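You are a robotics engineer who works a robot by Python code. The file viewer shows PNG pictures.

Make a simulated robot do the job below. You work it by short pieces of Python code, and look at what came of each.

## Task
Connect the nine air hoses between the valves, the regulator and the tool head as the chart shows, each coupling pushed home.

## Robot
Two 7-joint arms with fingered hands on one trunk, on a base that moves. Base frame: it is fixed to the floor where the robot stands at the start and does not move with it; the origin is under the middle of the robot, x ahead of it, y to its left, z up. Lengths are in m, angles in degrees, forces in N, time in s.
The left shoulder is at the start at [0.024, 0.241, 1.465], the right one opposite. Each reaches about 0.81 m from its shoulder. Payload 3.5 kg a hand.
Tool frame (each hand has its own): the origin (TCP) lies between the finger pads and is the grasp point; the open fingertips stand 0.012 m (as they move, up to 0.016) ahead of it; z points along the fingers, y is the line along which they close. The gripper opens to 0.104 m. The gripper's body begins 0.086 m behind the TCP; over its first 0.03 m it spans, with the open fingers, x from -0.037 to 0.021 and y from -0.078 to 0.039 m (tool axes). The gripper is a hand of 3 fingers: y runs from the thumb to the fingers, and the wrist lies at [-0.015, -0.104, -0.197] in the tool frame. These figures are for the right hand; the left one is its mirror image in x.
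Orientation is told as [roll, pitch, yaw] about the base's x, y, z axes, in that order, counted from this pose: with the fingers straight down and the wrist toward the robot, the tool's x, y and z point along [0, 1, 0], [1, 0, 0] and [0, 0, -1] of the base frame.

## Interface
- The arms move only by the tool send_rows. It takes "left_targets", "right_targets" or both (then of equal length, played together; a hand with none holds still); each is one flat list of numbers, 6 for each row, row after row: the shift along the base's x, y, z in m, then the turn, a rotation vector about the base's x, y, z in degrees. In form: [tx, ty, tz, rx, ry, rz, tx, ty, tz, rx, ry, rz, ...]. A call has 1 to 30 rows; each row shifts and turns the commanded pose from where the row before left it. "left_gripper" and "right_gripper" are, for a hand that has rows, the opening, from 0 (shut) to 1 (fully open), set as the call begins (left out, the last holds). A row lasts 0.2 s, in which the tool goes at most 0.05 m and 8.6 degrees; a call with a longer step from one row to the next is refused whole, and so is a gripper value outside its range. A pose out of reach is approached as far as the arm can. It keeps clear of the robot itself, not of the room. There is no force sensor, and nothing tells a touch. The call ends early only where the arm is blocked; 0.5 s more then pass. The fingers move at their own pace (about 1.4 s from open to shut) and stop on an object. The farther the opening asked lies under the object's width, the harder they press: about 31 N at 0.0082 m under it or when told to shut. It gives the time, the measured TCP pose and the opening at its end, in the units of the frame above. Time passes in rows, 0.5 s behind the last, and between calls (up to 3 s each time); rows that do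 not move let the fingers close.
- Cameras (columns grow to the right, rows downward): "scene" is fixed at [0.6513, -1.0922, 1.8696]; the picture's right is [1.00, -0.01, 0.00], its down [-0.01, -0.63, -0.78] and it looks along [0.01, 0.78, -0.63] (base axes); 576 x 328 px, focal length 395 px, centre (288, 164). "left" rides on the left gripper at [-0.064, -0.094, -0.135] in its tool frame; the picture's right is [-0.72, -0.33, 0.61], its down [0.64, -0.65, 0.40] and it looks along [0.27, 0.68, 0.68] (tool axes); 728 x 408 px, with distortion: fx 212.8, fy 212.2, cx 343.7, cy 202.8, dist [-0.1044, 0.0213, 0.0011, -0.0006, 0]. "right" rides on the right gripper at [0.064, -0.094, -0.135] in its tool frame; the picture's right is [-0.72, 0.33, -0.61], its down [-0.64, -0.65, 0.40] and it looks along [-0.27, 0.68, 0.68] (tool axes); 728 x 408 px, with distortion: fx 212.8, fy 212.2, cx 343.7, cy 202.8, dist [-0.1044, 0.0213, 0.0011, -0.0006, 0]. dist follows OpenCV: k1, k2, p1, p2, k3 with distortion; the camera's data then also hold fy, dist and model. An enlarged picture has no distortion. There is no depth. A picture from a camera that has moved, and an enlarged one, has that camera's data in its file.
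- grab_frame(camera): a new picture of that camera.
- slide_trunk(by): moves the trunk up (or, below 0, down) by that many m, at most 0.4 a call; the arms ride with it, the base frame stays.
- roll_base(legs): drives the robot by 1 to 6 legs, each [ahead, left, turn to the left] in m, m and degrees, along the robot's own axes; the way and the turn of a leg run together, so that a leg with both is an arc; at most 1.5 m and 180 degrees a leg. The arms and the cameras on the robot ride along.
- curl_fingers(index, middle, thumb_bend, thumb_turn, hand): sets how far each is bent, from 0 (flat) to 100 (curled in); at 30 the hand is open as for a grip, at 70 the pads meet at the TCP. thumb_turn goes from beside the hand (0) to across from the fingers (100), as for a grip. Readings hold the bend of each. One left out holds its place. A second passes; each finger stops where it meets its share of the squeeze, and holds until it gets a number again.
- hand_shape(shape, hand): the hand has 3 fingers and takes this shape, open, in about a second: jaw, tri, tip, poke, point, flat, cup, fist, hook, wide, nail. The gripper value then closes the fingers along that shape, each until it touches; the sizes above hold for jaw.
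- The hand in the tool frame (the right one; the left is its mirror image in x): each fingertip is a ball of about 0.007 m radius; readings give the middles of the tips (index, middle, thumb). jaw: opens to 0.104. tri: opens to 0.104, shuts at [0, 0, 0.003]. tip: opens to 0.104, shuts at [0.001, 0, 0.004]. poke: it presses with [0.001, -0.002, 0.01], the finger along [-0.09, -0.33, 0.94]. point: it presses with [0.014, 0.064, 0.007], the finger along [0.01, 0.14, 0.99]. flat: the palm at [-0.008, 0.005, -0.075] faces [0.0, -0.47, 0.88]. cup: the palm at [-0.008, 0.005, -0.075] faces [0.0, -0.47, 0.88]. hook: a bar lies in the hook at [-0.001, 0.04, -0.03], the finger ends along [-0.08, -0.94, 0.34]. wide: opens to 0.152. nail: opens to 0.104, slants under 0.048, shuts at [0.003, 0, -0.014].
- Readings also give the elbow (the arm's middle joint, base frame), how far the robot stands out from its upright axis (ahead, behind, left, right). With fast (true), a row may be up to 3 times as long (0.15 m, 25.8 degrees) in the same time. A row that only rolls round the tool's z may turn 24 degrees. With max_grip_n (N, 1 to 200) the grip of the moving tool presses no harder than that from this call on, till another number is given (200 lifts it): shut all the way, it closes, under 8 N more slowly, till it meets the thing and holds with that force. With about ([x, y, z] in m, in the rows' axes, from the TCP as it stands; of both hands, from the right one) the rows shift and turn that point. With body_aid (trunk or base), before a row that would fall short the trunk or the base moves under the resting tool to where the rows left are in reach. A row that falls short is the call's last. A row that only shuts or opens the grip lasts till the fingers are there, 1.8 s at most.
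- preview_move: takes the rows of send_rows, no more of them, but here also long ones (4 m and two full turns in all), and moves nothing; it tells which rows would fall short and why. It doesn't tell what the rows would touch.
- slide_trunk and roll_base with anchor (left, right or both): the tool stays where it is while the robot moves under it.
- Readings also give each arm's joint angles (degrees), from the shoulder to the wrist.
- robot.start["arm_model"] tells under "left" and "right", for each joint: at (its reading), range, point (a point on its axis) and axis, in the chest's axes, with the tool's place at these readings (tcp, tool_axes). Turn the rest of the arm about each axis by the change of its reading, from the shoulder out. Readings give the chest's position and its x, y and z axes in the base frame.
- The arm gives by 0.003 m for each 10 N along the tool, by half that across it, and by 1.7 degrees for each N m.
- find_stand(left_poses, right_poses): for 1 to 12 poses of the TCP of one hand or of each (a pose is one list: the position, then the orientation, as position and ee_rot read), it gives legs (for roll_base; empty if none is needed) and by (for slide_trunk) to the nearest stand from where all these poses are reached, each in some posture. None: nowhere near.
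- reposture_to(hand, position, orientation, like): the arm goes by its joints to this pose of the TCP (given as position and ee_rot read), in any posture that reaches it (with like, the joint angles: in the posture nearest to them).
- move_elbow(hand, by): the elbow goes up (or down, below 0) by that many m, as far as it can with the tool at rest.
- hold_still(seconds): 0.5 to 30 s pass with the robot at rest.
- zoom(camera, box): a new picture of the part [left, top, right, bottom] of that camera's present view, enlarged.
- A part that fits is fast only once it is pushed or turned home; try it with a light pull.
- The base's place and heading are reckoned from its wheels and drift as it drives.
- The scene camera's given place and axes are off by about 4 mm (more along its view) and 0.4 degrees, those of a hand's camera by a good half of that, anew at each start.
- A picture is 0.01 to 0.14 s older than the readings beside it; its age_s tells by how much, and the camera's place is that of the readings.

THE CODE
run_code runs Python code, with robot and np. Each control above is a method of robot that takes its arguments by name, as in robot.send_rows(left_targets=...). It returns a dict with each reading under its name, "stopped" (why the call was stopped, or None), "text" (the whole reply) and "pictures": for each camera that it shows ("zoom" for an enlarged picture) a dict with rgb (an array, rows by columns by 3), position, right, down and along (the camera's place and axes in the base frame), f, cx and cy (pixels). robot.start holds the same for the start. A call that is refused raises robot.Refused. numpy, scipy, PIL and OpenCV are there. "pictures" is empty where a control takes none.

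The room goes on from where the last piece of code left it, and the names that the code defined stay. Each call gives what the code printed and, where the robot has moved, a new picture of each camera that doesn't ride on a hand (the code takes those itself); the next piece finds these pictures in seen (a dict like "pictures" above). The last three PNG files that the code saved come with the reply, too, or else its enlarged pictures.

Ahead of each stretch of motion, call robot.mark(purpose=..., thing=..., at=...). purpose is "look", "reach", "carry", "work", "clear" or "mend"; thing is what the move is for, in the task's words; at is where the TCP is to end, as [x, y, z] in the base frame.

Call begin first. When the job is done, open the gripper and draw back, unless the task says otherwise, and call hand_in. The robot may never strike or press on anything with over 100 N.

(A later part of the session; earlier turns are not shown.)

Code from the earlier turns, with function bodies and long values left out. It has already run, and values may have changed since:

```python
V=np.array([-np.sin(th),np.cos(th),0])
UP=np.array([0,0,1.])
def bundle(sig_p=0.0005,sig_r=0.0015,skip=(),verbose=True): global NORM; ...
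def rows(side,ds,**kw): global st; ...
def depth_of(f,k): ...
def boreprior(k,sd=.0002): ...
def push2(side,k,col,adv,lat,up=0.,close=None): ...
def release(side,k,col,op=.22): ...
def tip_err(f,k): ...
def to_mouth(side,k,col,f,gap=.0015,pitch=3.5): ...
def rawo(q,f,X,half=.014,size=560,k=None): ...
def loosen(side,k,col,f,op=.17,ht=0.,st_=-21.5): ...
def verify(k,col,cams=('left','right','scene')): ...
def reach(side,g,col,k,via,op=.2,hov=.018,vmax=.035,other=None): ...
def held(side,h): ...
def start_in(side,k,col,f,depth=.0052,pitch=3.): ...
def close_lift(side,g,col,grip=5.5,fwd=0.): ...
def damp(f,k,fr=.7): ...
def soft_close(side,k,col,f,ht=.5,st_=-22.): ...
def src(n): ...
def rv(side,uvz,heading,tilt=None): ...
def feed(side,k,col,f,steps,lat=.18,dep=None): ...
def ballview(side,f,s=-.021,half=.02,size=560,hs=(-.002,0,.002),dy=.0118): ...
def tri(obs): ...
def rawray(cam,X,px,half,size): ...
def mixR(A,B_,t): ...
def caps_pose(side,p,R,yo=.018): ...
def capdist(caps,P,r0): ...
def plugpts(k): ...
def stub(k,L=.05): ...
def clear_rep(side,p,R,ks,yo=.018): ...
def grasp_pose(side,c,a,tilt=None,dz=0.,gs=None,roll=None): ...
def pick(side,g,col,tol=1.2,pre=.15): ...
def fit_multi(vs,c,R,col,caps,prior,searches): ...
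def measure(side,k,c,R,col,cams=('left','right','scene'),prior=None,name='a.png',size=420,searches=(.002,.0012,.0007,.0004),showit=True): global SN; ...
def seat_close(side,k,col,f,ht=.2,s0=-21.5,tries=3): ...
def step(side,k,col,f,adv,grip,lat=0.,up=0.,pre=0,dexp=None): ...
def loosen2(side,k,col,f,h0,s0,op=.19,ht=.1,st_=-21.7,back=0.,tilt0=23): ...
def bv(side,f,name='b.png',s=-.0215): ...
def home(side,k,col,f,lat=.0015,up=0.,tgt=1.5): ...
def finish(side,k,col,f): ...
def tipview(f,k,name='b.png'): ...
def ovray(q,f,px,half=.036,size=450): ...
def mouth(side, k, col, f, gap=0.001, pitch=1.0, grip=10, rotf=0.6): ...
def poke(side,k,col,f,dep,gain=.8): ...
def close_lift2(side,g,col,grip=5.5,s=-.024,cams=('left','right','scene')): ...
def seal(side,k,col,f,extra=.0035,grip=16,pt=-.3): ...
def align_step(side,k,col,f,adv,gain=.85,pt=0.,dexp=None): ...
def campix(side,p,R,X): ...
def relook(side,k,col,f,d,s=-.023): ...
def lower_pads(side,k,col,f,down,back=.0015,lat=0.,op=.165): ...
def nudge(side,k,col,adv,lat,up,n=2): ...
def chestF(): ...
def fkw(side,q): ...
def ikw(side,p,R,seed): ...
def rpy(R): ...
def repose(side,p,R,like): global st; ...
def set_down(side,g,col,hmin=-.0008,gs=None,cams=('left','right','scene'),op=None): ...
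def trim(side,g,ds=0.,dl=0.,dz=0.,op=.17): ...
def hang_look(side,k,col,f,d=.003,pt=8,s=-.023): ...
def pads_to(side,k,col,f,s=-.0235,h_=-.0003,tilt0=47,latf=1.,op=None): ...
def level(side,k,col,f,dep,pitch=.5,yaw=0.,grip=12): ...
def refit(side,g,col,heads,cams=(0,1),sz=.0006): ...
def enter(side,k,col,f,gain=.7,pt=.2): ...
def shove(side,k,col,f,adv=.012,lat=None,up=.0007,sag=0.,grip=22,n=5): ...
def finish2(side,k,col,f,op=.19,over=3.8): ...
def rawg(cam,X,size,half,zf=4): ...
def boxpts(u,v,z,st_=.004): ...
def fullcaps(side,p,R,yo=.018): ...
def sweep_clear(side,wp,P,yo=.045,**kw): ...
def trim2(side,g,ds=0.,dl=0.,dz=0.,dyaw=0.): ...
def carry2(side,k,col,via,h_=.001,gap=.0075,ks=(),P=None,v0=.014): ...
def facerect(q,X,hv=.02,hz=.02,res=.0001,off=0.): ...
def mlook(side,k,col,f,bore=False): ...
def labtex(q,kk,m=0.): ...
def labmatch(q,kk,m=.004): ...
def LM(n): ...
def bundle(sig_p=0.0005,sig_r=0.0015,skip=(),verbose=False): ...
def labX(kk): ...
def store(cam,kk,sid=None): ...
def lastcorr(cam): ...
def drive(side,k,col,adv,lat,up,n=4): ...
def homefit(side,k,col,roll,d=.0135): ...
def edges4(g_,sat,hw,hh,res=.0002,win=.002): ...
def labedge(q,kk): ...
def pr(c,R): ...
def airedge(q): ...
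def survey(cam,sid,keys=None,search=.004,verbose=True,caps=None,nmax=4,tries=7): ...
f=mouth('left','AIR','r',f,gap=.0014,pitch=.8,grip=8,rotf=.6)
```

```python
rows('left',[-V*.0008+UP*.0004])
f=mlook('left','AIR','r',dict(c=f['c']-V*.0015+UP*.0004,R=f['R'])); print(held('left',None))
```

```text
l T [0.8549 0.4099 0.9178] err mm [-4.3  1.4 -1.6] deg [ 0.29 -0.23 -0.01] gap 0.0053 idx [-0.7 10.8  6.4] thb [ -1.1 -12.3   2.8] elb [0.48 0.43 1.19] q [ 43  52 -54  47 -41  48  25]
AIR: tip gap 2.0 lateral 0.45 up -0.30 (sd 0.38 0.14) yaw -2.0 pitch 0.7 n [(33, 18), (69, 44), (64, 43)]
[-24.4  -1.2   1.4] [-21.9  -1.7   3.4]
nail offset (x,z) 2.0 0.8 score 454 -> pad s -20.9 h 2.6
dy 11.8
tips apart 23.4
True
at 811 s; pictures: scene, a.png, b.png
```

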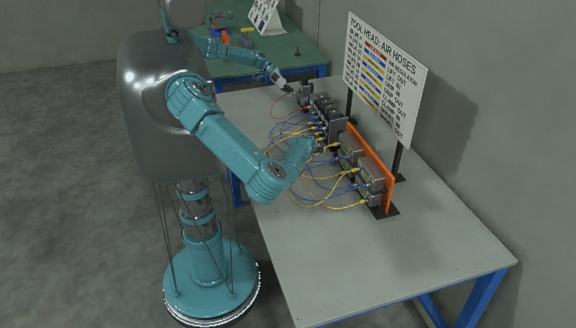

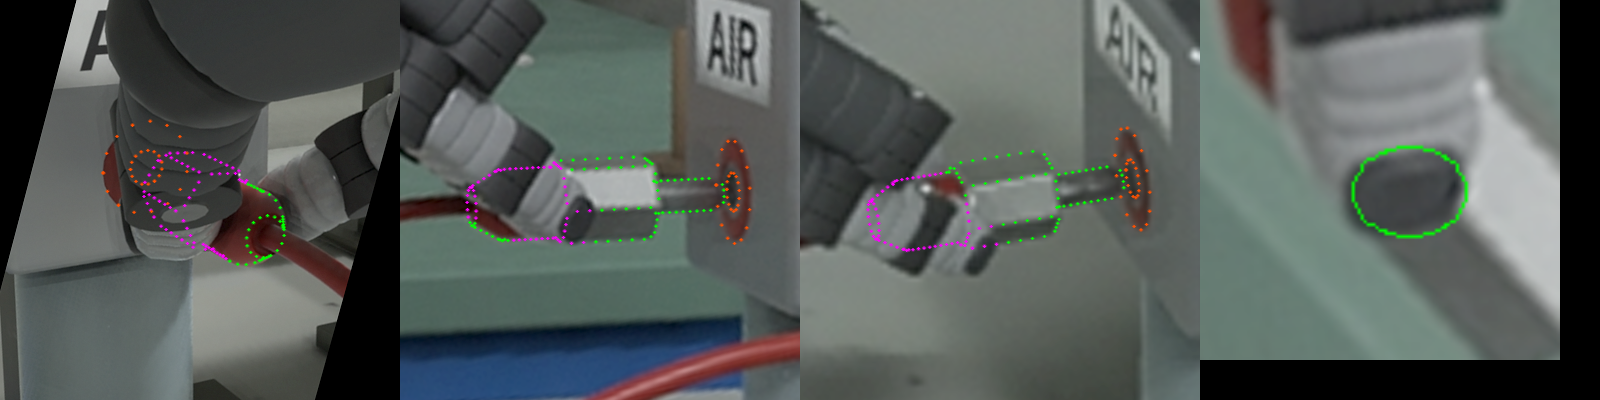

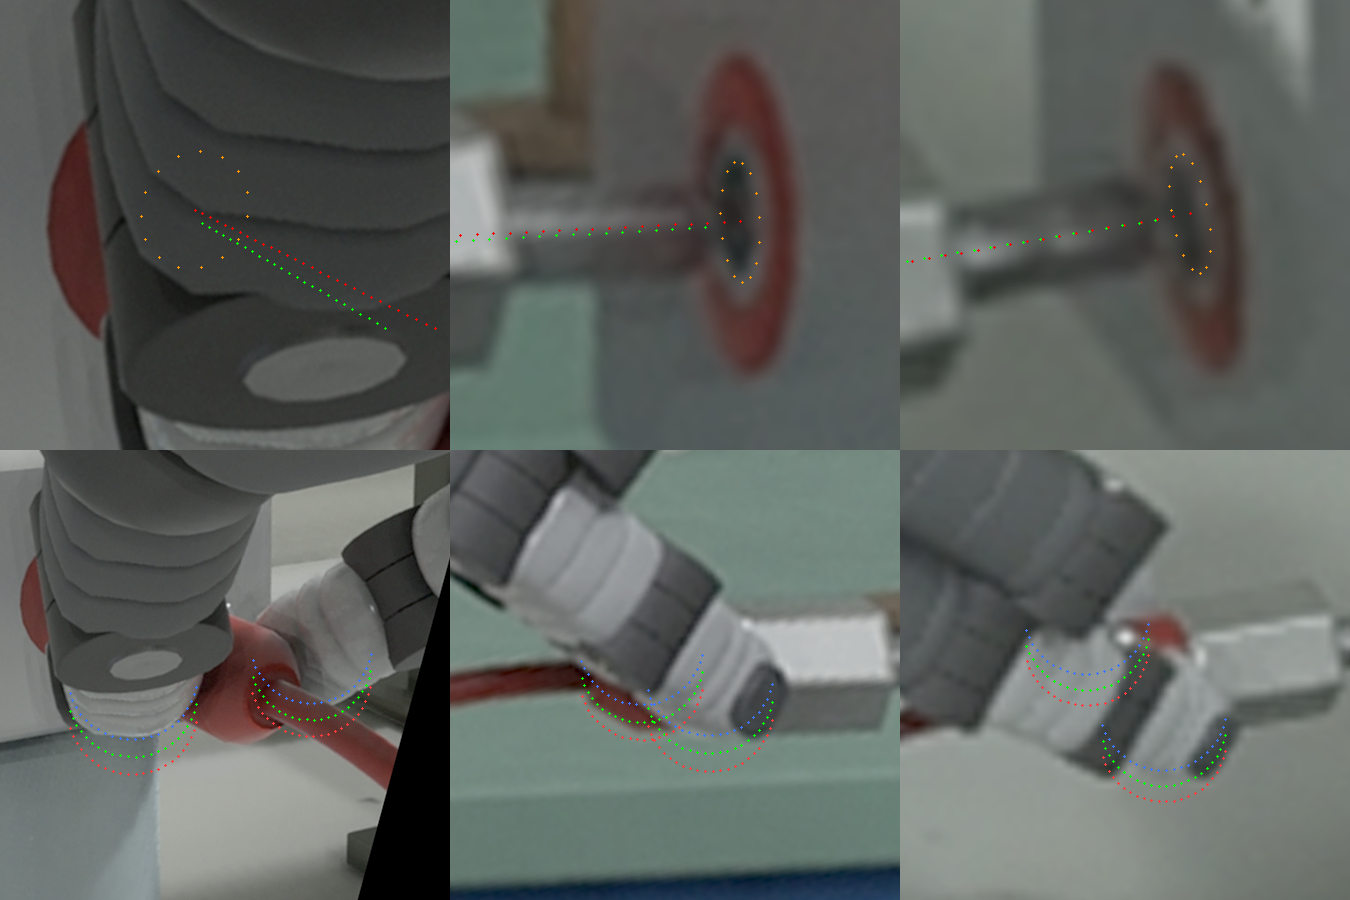

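```python
rows('left',[-V*.0005+UP*.0003+NORM*.0008,NORM*.0013-V*.0002,NORM*.0014])
f=mlook('left','AIR','r',dict(c=f['c']-V*.0005+UP*.0003+NORM*.0033,R=f['R'])); print(held('left',None))
```

```text
l T [0.8593 0.4108 0.9195] err mm [-3.4  3.  -0.2] deg [ 0.28 -0.13 -0.01] gap 0.0053 idx [-0.7 10.8  6.4] thb [  0.9 -11.7   2.4] elb [0.48 0.43 1.19] q [ 44  51 -54  46 -41  49  25]
AIR: tip gap 0.2 lateral 1.00 up -0.13 (sd 0.35 0.14) yaw -0.4 pitch 0.5 n [(54, 23), (72, 38), (57, 42)]
[-21.6   0.2   3.4] [-20.2  -1.9   3.4]
nail offset (x,z) -0.2 0.8 score 436 -> pad s -20.2 h 2.4
dy 11.8
tips apart 22.9
True
at 812 s; pictures: scene, a.png, b.png
```

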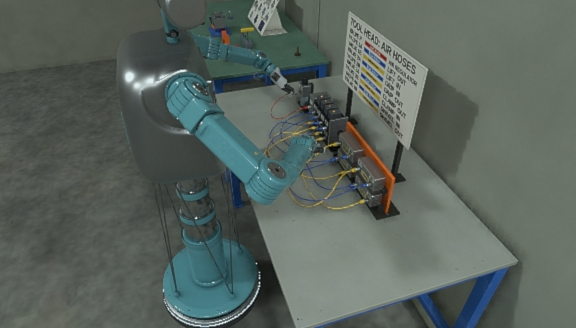

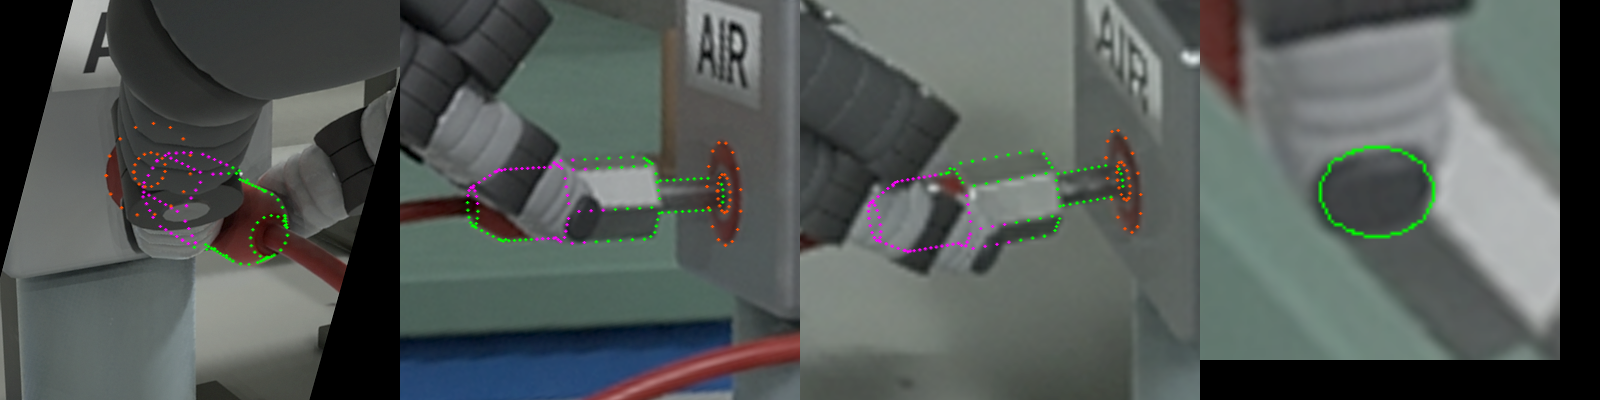

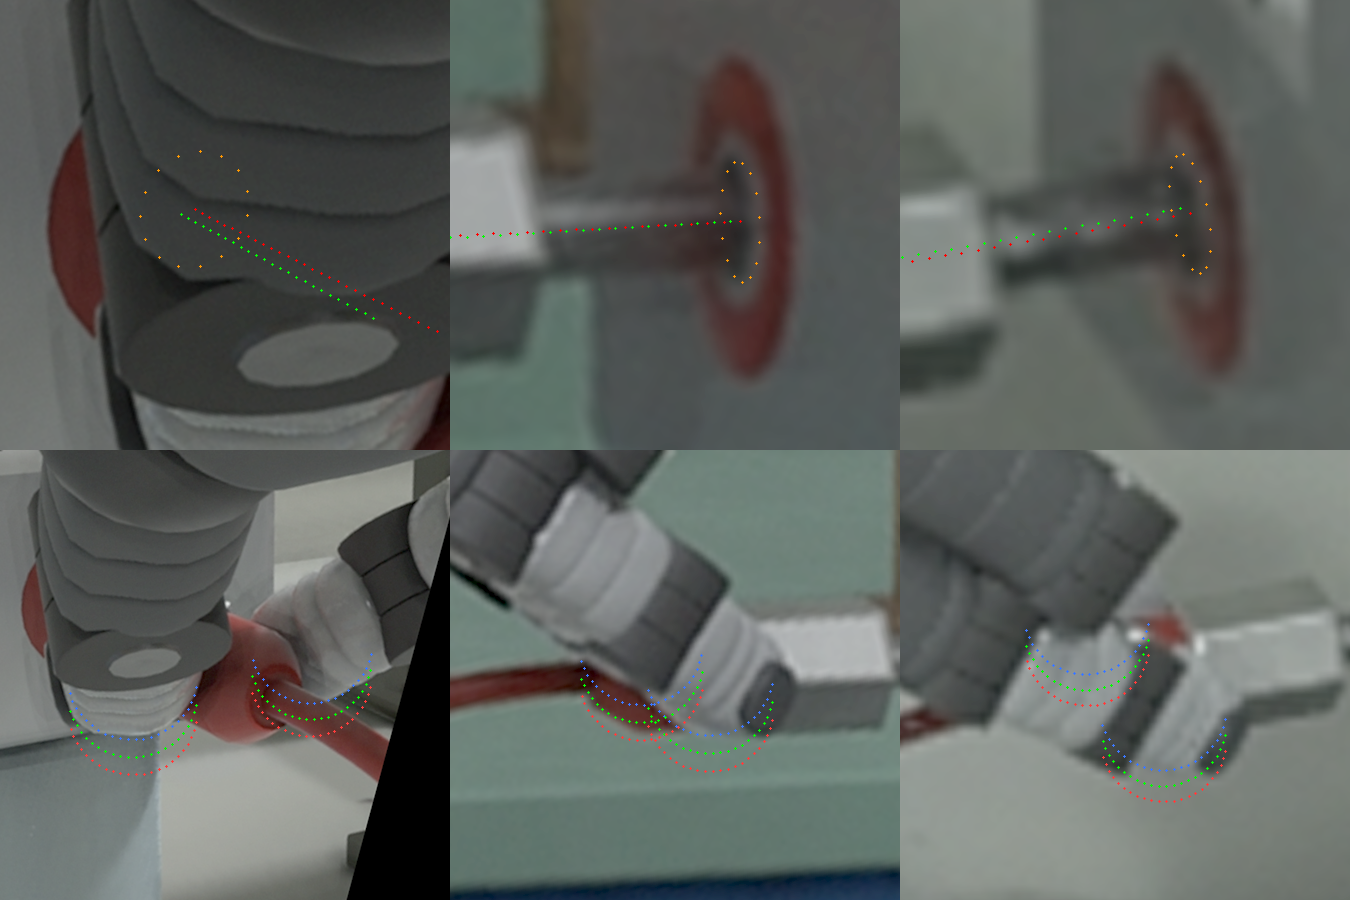

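```python
rows('left',[-NORM*.0022,-NORM*.0014-V*.001,NORM*.0012])
f=mlook('left','AIR','r',dict(c=f['c']-V*.001-NORM*.0008,R=f['R'])); print(held('left',None))
```

```text
l T [0.8571 0.4083 0.9191] err mm [-3.2  1.5 -0.6] deg [ 0.39 -0.22 -0.02] gap 0.0093 idx [-1.4 10.9  3.9] thb [ -0.6 -13.2   2.9] elb [0.48 0.44 1.18] q [ 43  52 -54  47 -41  48  26]
AIR: tip gap 1.1 lateral 0.83 up 1.56 (sd 0.31 0.13) yaw 1.1 pitch 2.2 n [(43, 26), (72, 44), (61, 45)]
[-22.8  -0.8   2.2] [-21.7  -1.8   2.8]
nail offset (x,z) 1.6 0.8 score 427 -> pad s -20.8 h 2.7
dy 12.1
tips apart 24.1
True
at 813 s; pictures: scene, a.png, b.png
```

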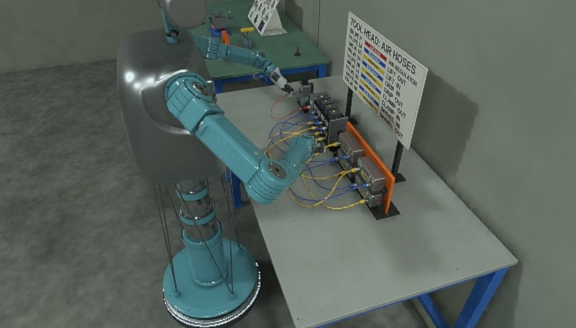

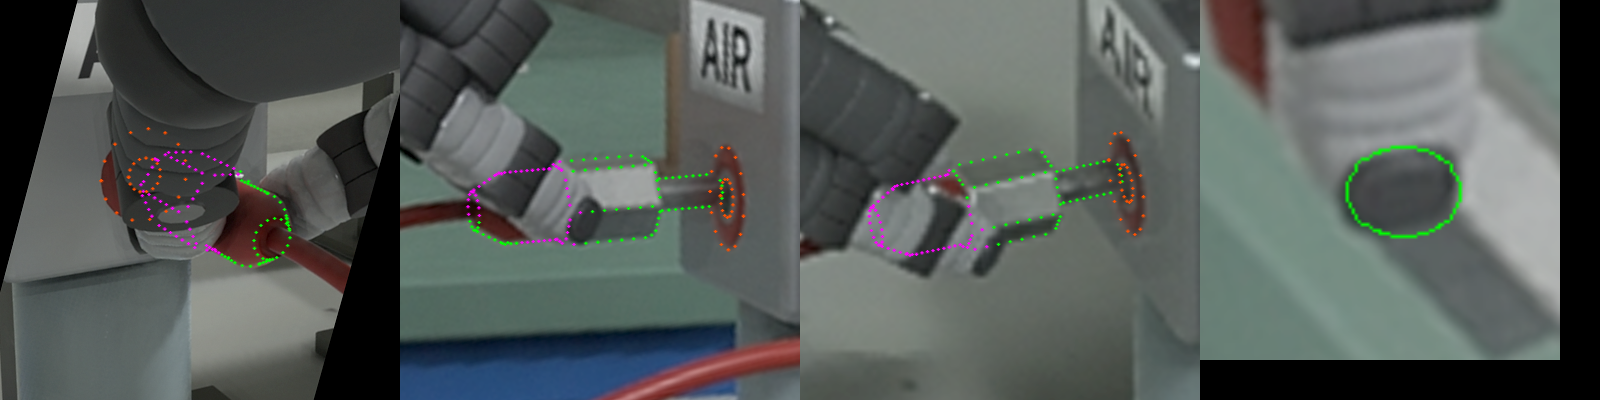

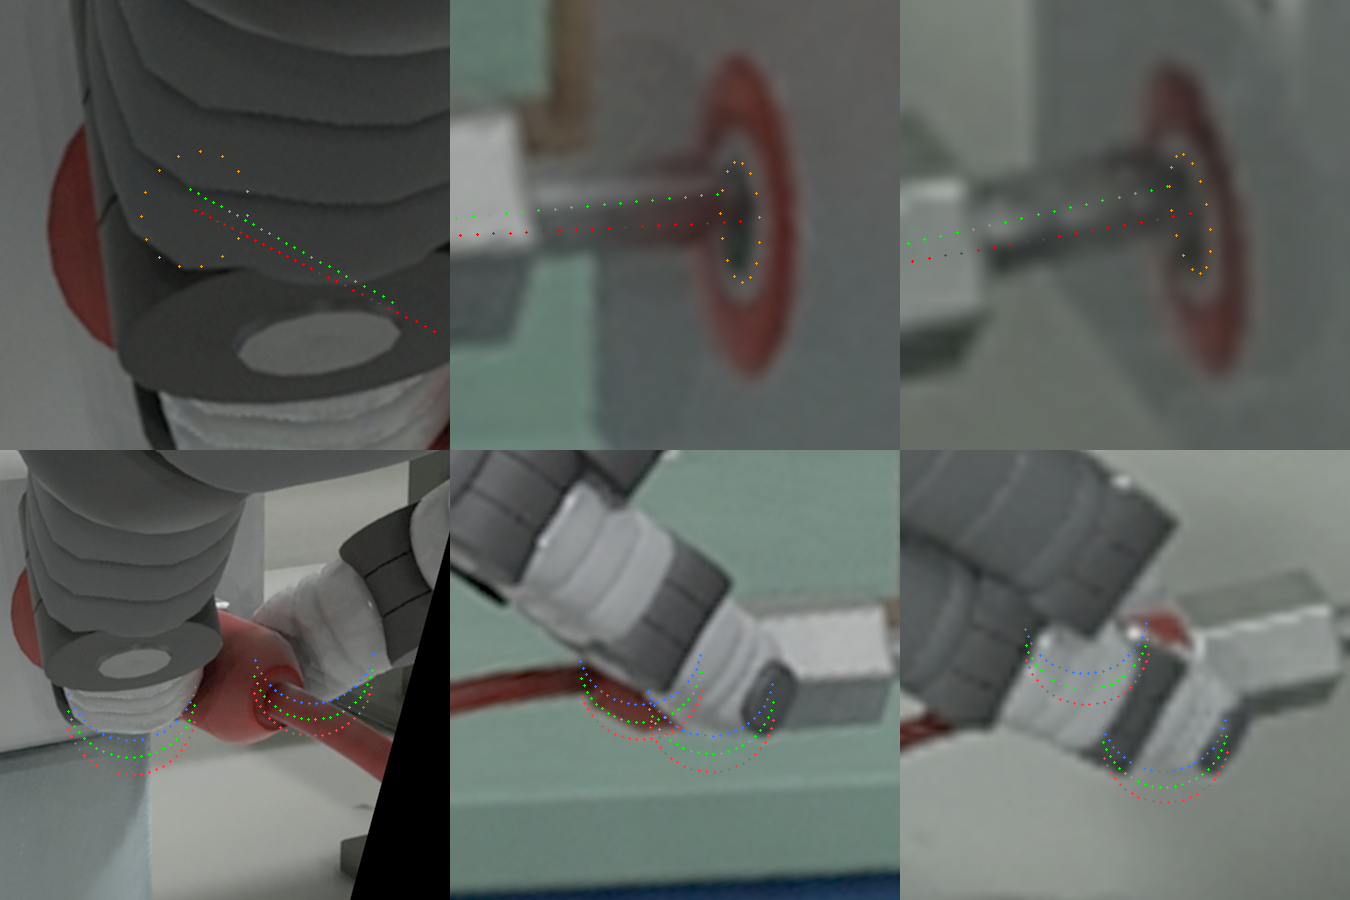

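```python
rows('left',[-UP*.0014-V*.0008])
f=mlook('left','AIR','r',dict(c=f['c']-V*.0009-UP*.0014,R=f['R'])); print(held('left',None))
```

```text
l T [0.8576 0.408  0.9173] err mm [-2.6  2.  -1. ] deg [ 0.39 -0.22 -0.02] gap 0.0084 idx [-0.8 11.3  4.5] thb [ -0.2 -12.    2. ] elb [0.48 0.43 1.18] q [ 43  52 -54  47 -41  48  26]
AIR: tip gap 1.6 lateral -0.17 up 0.42 (sd 0.32 0.13) yaw 0.8 pitch 2.1 n [(43, 22), (70, 44), (57, 40)]
[-21.7  -0.2   1.5] [-21.2  -1.8   2.4]
nail offset (x,z) 1.2 -0.4 score 422 -> pad s -20.8 h 2.5
dy 11.8
tips apart 23.4
True
at 814 s; pictures: scene, a.png, b.png
```

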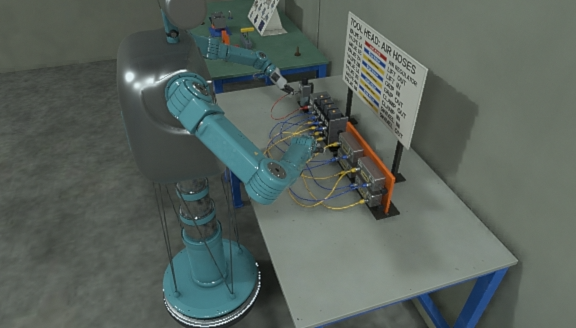

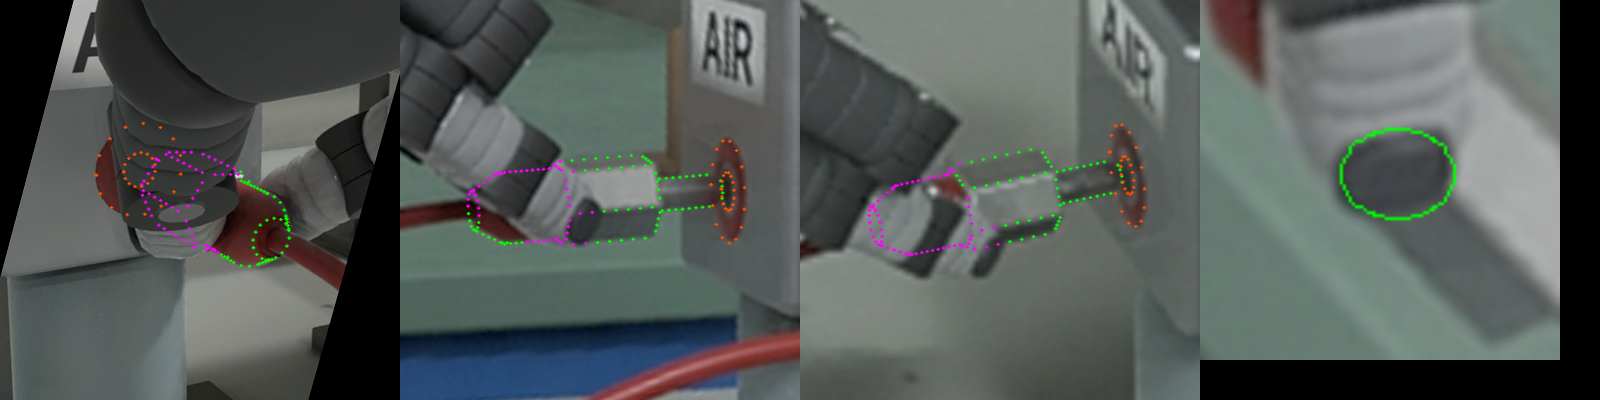

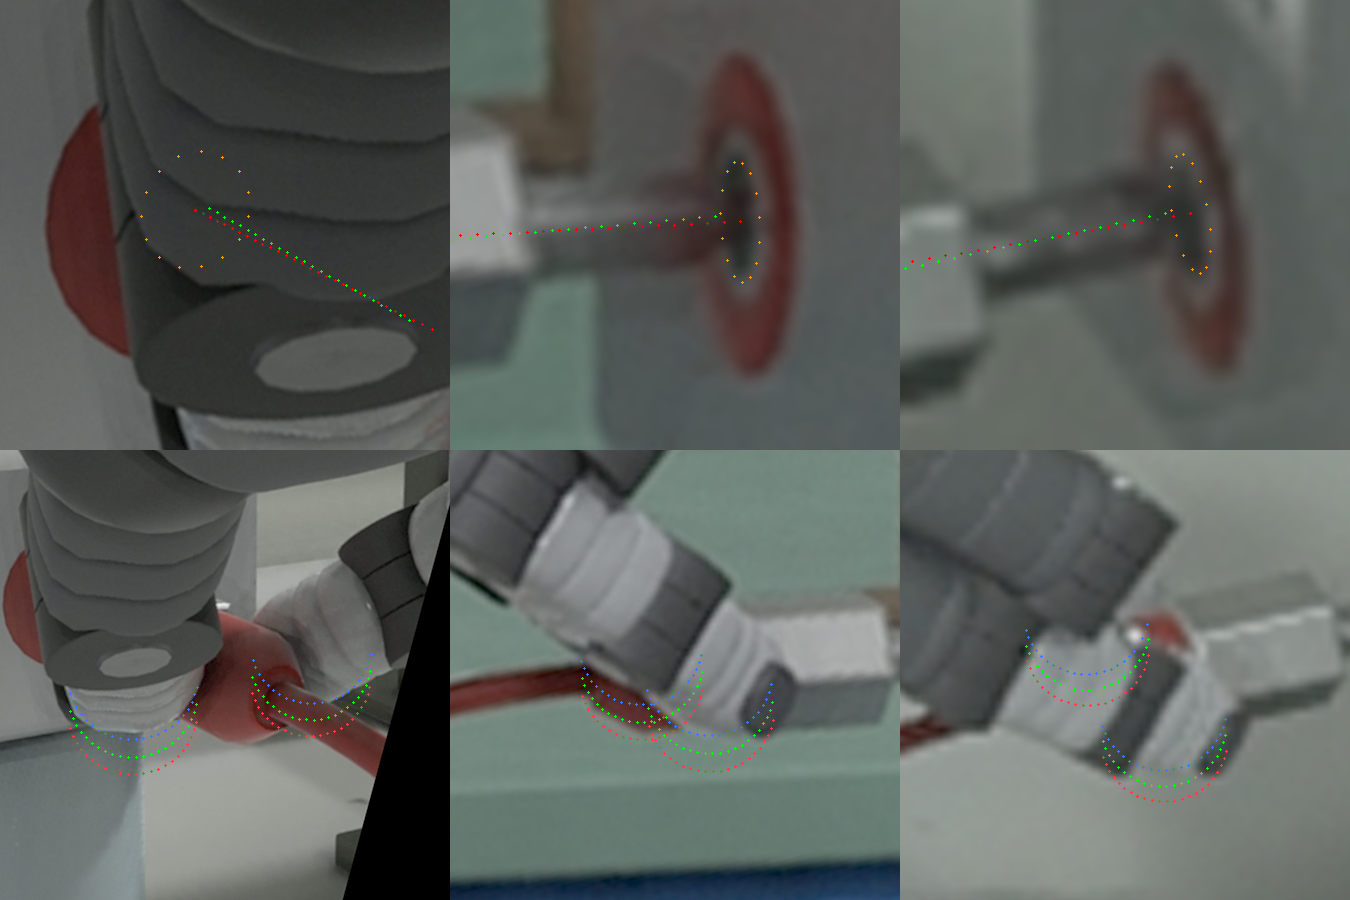

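```python
rows('left',[-UP*.0003-V*.0003+NORM*.0008,NORM*.0012,NORM*.0013])
f=mlook('left','AIR','r',dict(c=f['c']-UP*.0003+NORM*.003,R=f['R'])); print(held('left',None))
```

```text
l T [0.8607 0.4082 0.9192] err mm [-2.8  2.6  1.2] deg [ 0.39 -0.22 -0.02] gap 0.0084 idx [-0.8 11.3  4.5] thb [ -0.2 -12.    2. ] elb [0.48 0.43 1.18] q [ 44  51 -55  46 -42  48  25]
AIR: tip gap -1.6 lateral -2.10 up 0.82 (sd 0.35 0.14) yaw -1.7 pitch 3.6 n [(49, 24), (76, 36), (61, 46)]
[-21.6   0.8   3.6] [-21.   -1.7   2.7]
nail offset (x,z) -0.2 1.0 score 451 -> pad s -19.9 h 2.9
dy 11.8
tips apart 23.4
True
at 815 s; pictures: scene, a.png, b.png
```

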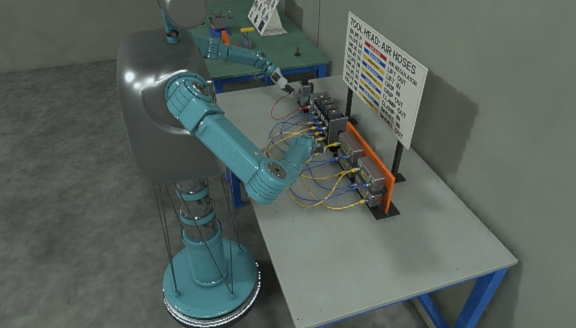

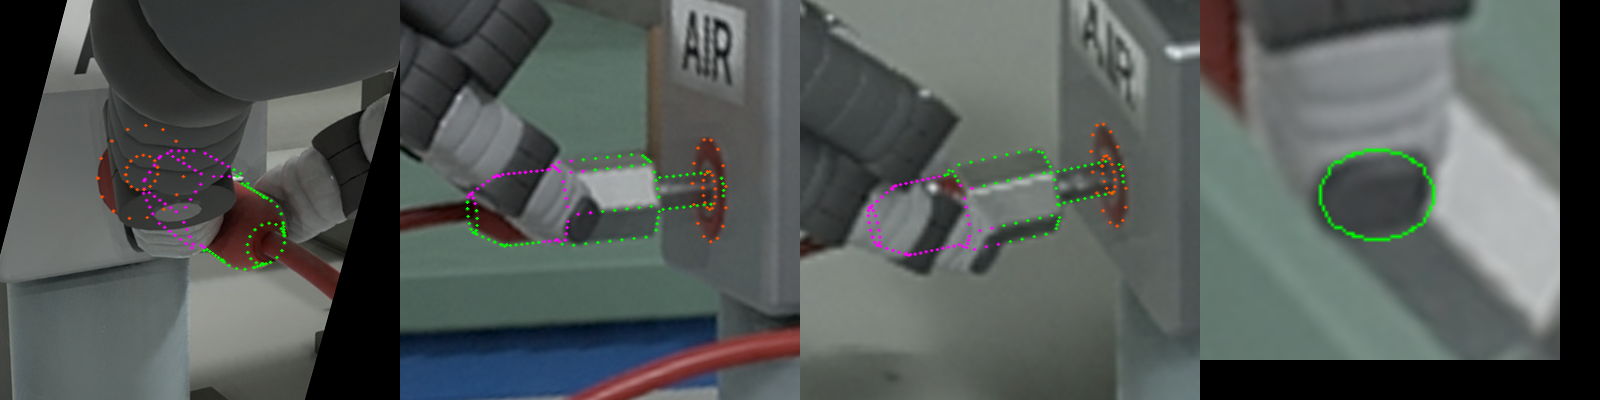

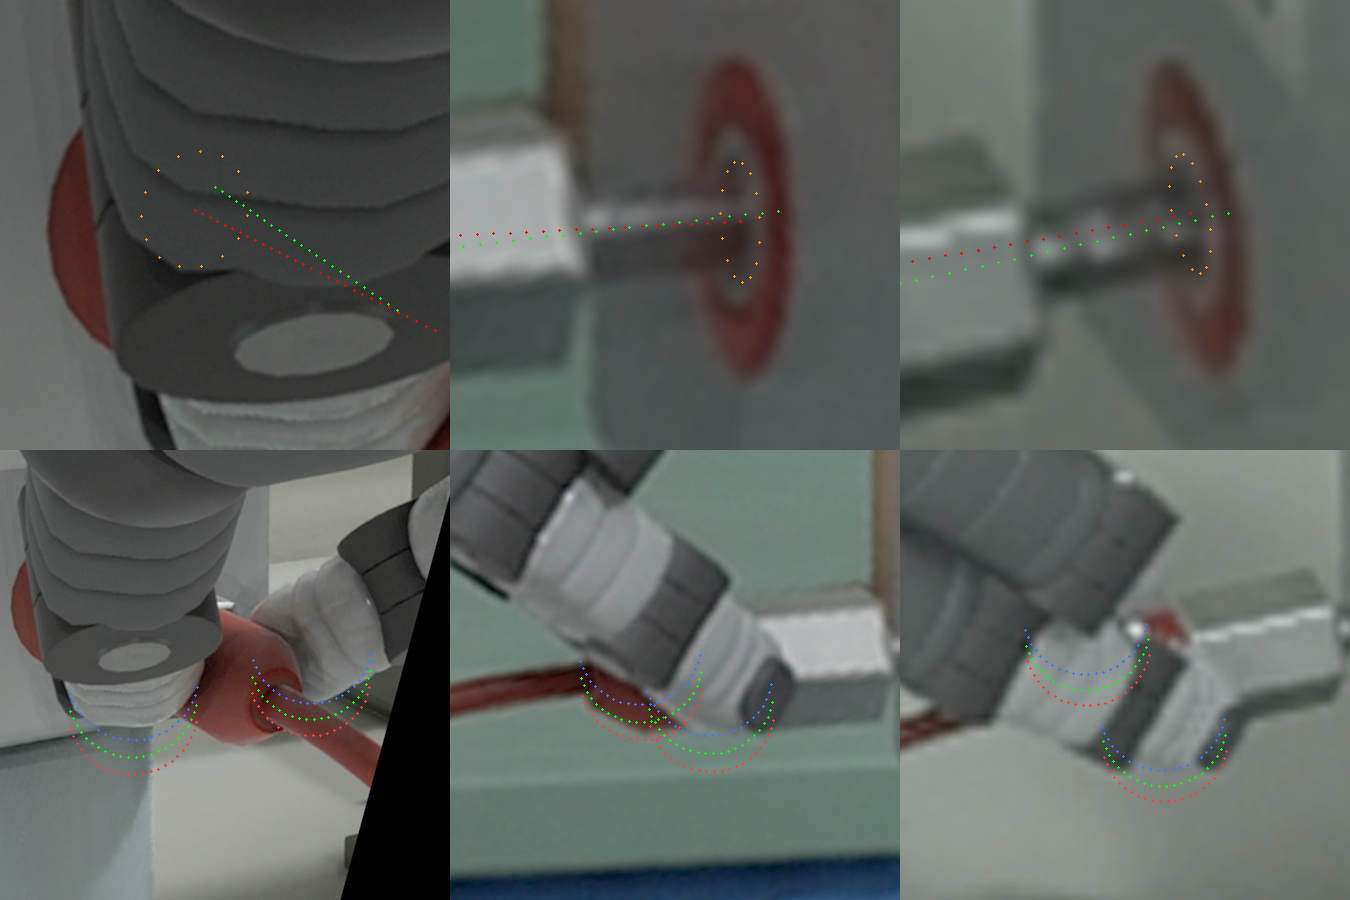

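```python
rows('left',[NORM*.0015+UP*.0005,NORM*.0016+UP*.0003,NORM*.0016],left_gripper=0.,max_grip_n=11)
f=relook('left','AIR','r',f,.0055)
```

```text
l T [0.8642 0.4079 0.9182] err mm [-4.1  2.2 -0.6] deg [ 0.08 -0.13 -0.11] gap 0.0054 idx [-1.6 10.4  3.4] thb [  0.4 -12.    3.2] elb [0.48 0.43 1.18] q [ 45  50 -55  44 -42  49  25]
AIR: tip gap -4.3 lateral -0.03 up 0.14 (sd 0.18 0.12) yaw 1.7 pitch 2.9 n [(52, 25), (71, 30), (57, 28)]
[-20.7   0.4   3.5] [-19.   -1.7   3.6]
nail offset (x,z) 1.2 0.0 score 449 -> pad s -20.0 h 3.9
dy 11.8
tips apart 22.5
depth 4.3 True
at 816 s; pictures: scene, a.png, b.png
```

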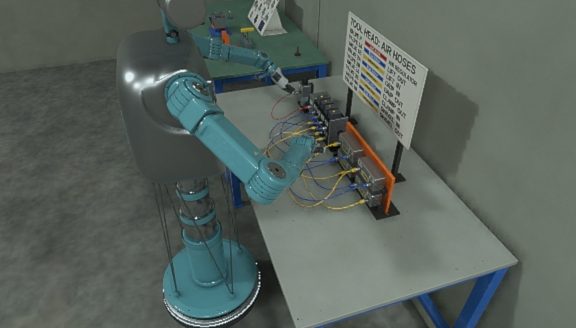

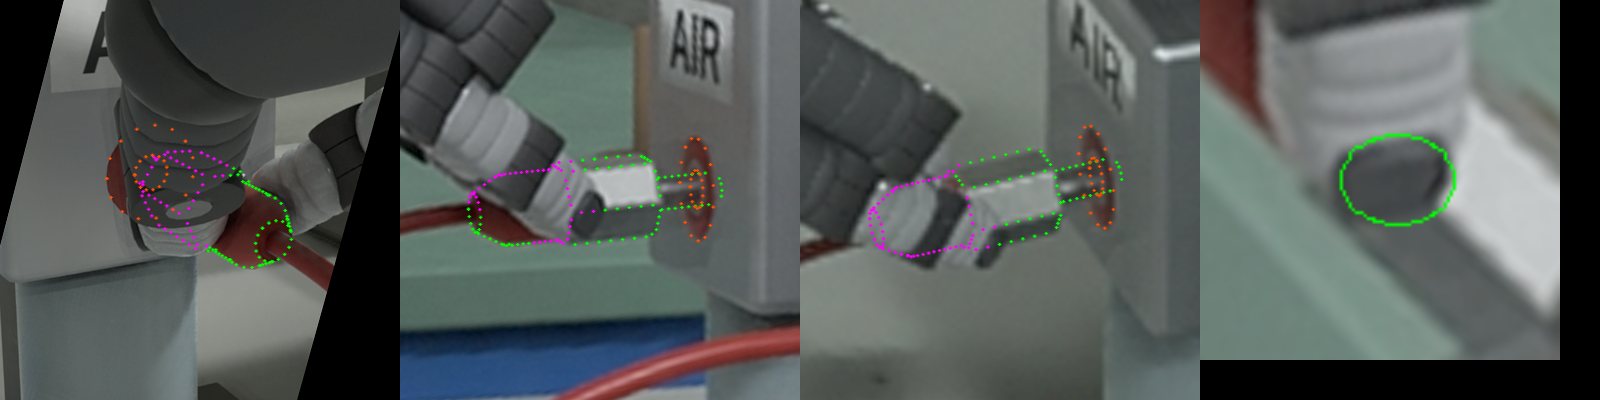

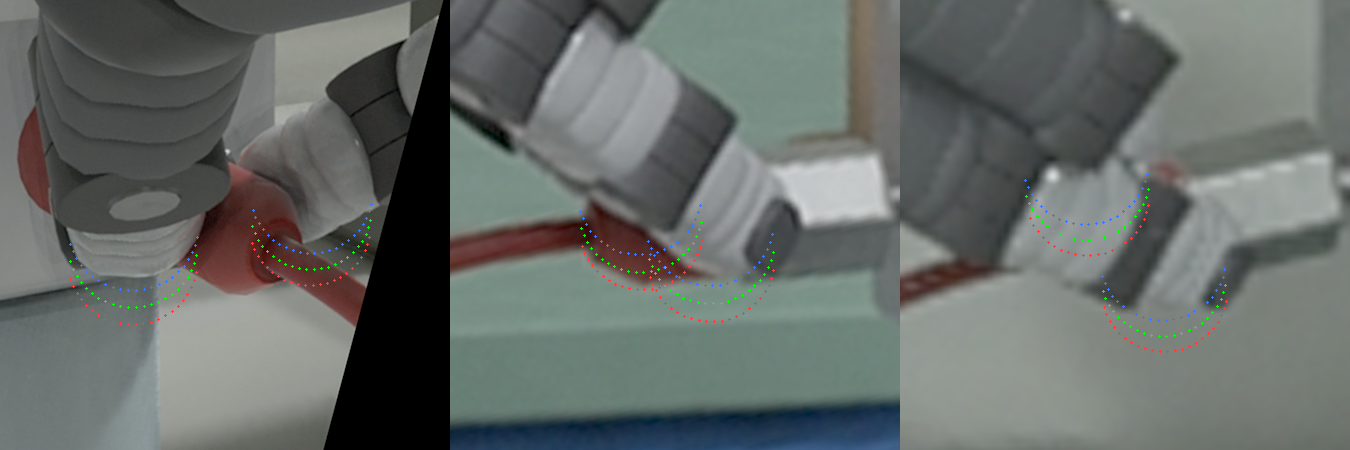

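```python
rows('left',[NORM*.0009+V*.0006+UP*.0005,NORM*.0014+UP*.0002])
f=relook('left','AIR','r',f,.006)
```

```text
l T [0.8662 0.4082 0.9193] err mm [-4.4  2.  -0.2] deg [ 0.28 -0.13 -0.01] gap 0.0067 idx [-1.6 10.4  3.4] thb [ -0.3 -11.    3.4] elb [0.49 0.43 1.18] q [ 46  50 -55  43 -42  50  25]
AIR: tip gap -6.8 lateral 0.03 up 0.16 (sd 0.21 0.14) yaw 1.7 pitch 1.8 n [(43, 21), (79, 25), (66, 29)]
[-21.7  -0.4   4.4] [-19.3  -1.2   3.6]
nail offset (x,z) 1.4 0.4 score 423 -> pad s -20.2 h 4.1
dy 11.8
tips apart 21.4
depth 6.8 True
at 816 s; pictures: scene, a.png, b.png
```

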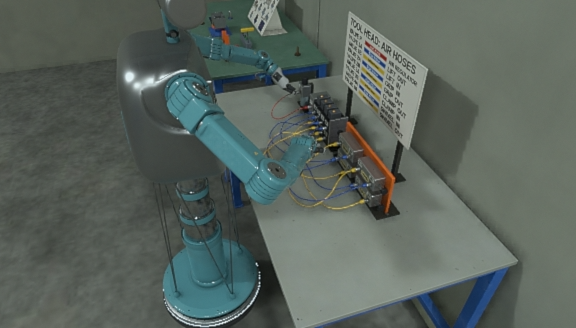

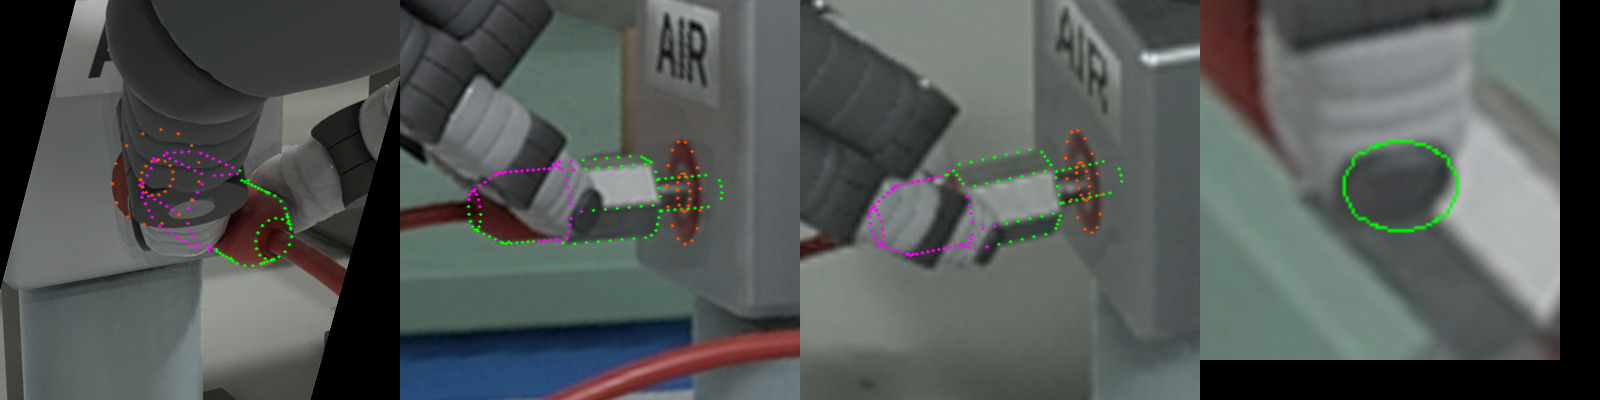

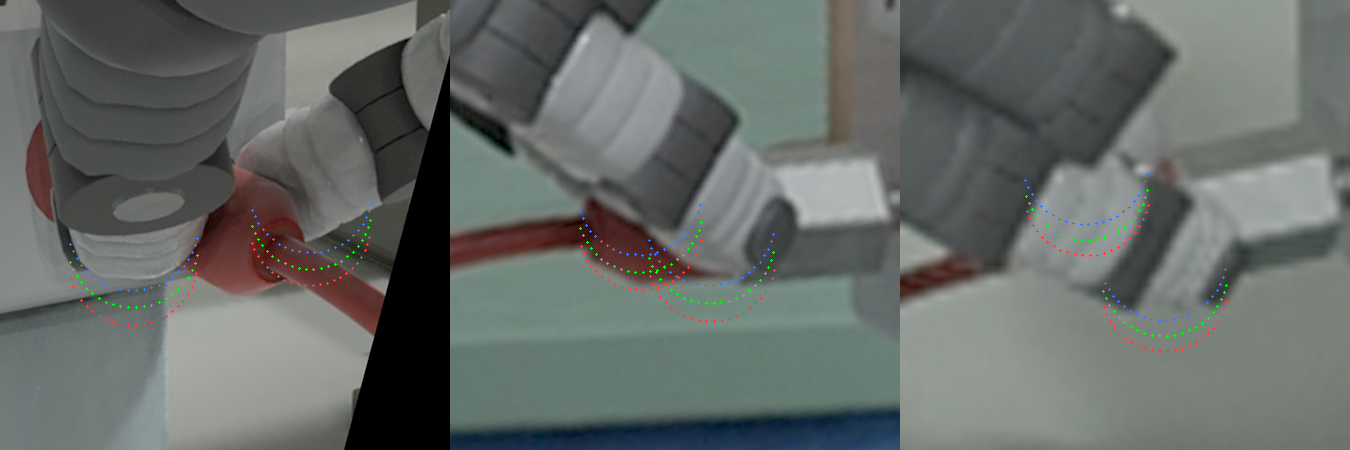

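```python
d_=depth_of(f,'AIR')
rows('left',[-NORM*.0015,np.zeros(3)][:1])
rows('left',[np.zeros(3),-UP*.003-NORM*.0018,-UP*.0024-NORM*.0014],left_gripper=.17,max_grip_n=200)
f=relook('left','AIR','r',f,d_)
```

```text
l T [0.8657 0.4086 0.9197] err mm [-3.3  2.3  0.2] deg [ 0.19 -0.23 -0.01] gap 0.0058 idx [-1.6 10.4  3.4] thb [  0.1 -10.6   3.2] elb [0.49 0.43 1.18] q [ 45  50 -55  43 -42  50  25]
l T [0.8642 0.4081 0.914 ] err mm [-1.6  1.8 -0.1] deg [ 0.19 -0.23 -0.01] gap 0.0156 idx [ 0.2 16.4  5.7] thb [ -0.3 -16.8   3.4] elb [0.48 0.42 1.18] q [ 44  50 -54  43 -42  49  24]
AIR: tip gap -6.6 lateral -0.04 up 0.42 (sd 0.19 0.13) yaw 0.9 pitch 3.8 n [(51, 26), (65, 38), (62, 32)]
[-23.7  -0.3  -1.3] [-24.1  -1.5  -0.5]
nail offset (x,z) 4.0 -1.0 score 361 -> pad s -20.8 h 2.7
dy 16.0
tips apart 33.3
depth 6.6 False
at 819 s; pictures: scene, a.png, b.png
```

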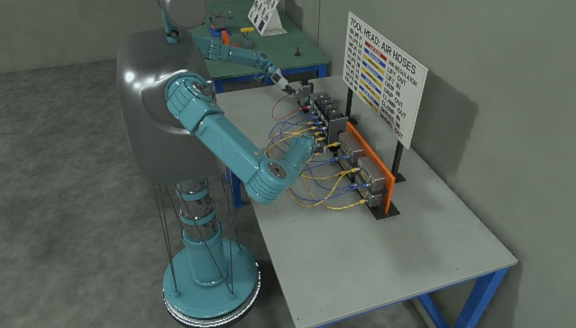

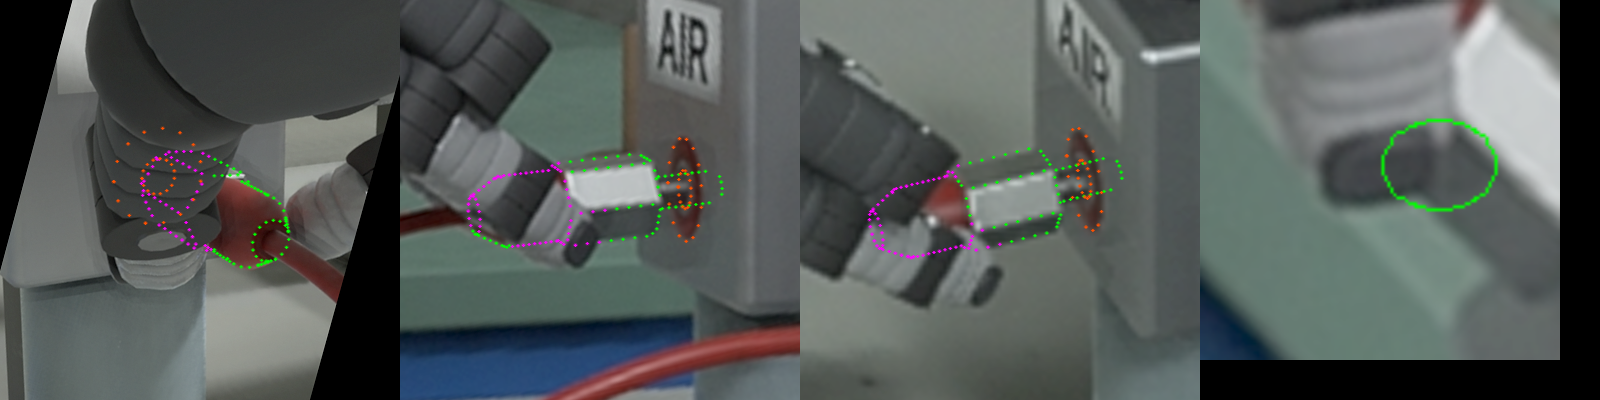

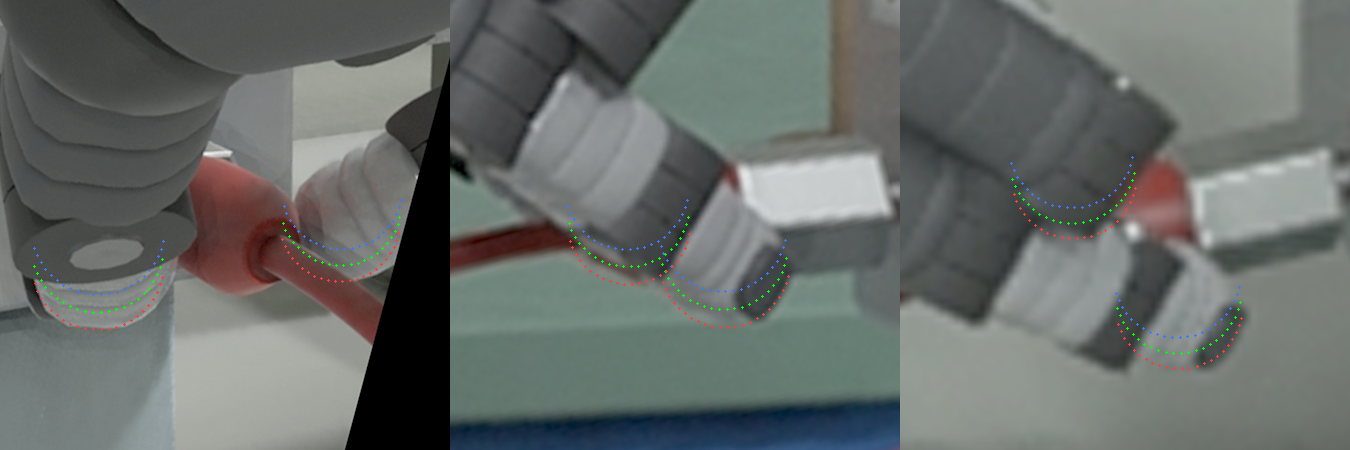

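```python
rows('left',[UP*.0011])
f=shove('left','AIR','r',f,adv=.0145,lat=.0012,up=.0014,sag=.0008)
```

```text
l T [0.8621 0.4089 0.9156] err mm [-3.8  2.6  0.4] deg [ 0.28 -0.13 -0.01] gap 0.0156 idx [ 0.2 16.4  5.7] thb [ -0.3 -16.8   3.4] elb [0.48 0.42 1.18] q [ 44  50 -54  43 -42  49  24]
l T [0.8693 0.4103 0.9171] err mm [-11.    2.9  -0.3] deg [ 0.17  0.37 -0.51] gap 0.0061 idx [-1.1 10.5  5.6] thb [ -2.7 -12.    2.8] elb [0.5  0.42 1.18] q [ 48  47 -55  37 -43  53  24]
AIR: tip gap -9.6 lateral -0.49 up 0.62 (sd 0.29 0.17) yaw -1.4 pitch 3.7 n [(42, 16), (71, 28), (59, 28)]
[-21.9  -0.    1.6] [-12.3  -1.1   1.7]
nail offset (x,z) 1.4 1.0 score 477 -> pad s -18.6 h 2.1
dy 11.8
tips apart 22.7
depth 9.6 True cmd+depth -2.7
at 822 s; pictures: scene, a.png, b.png
```

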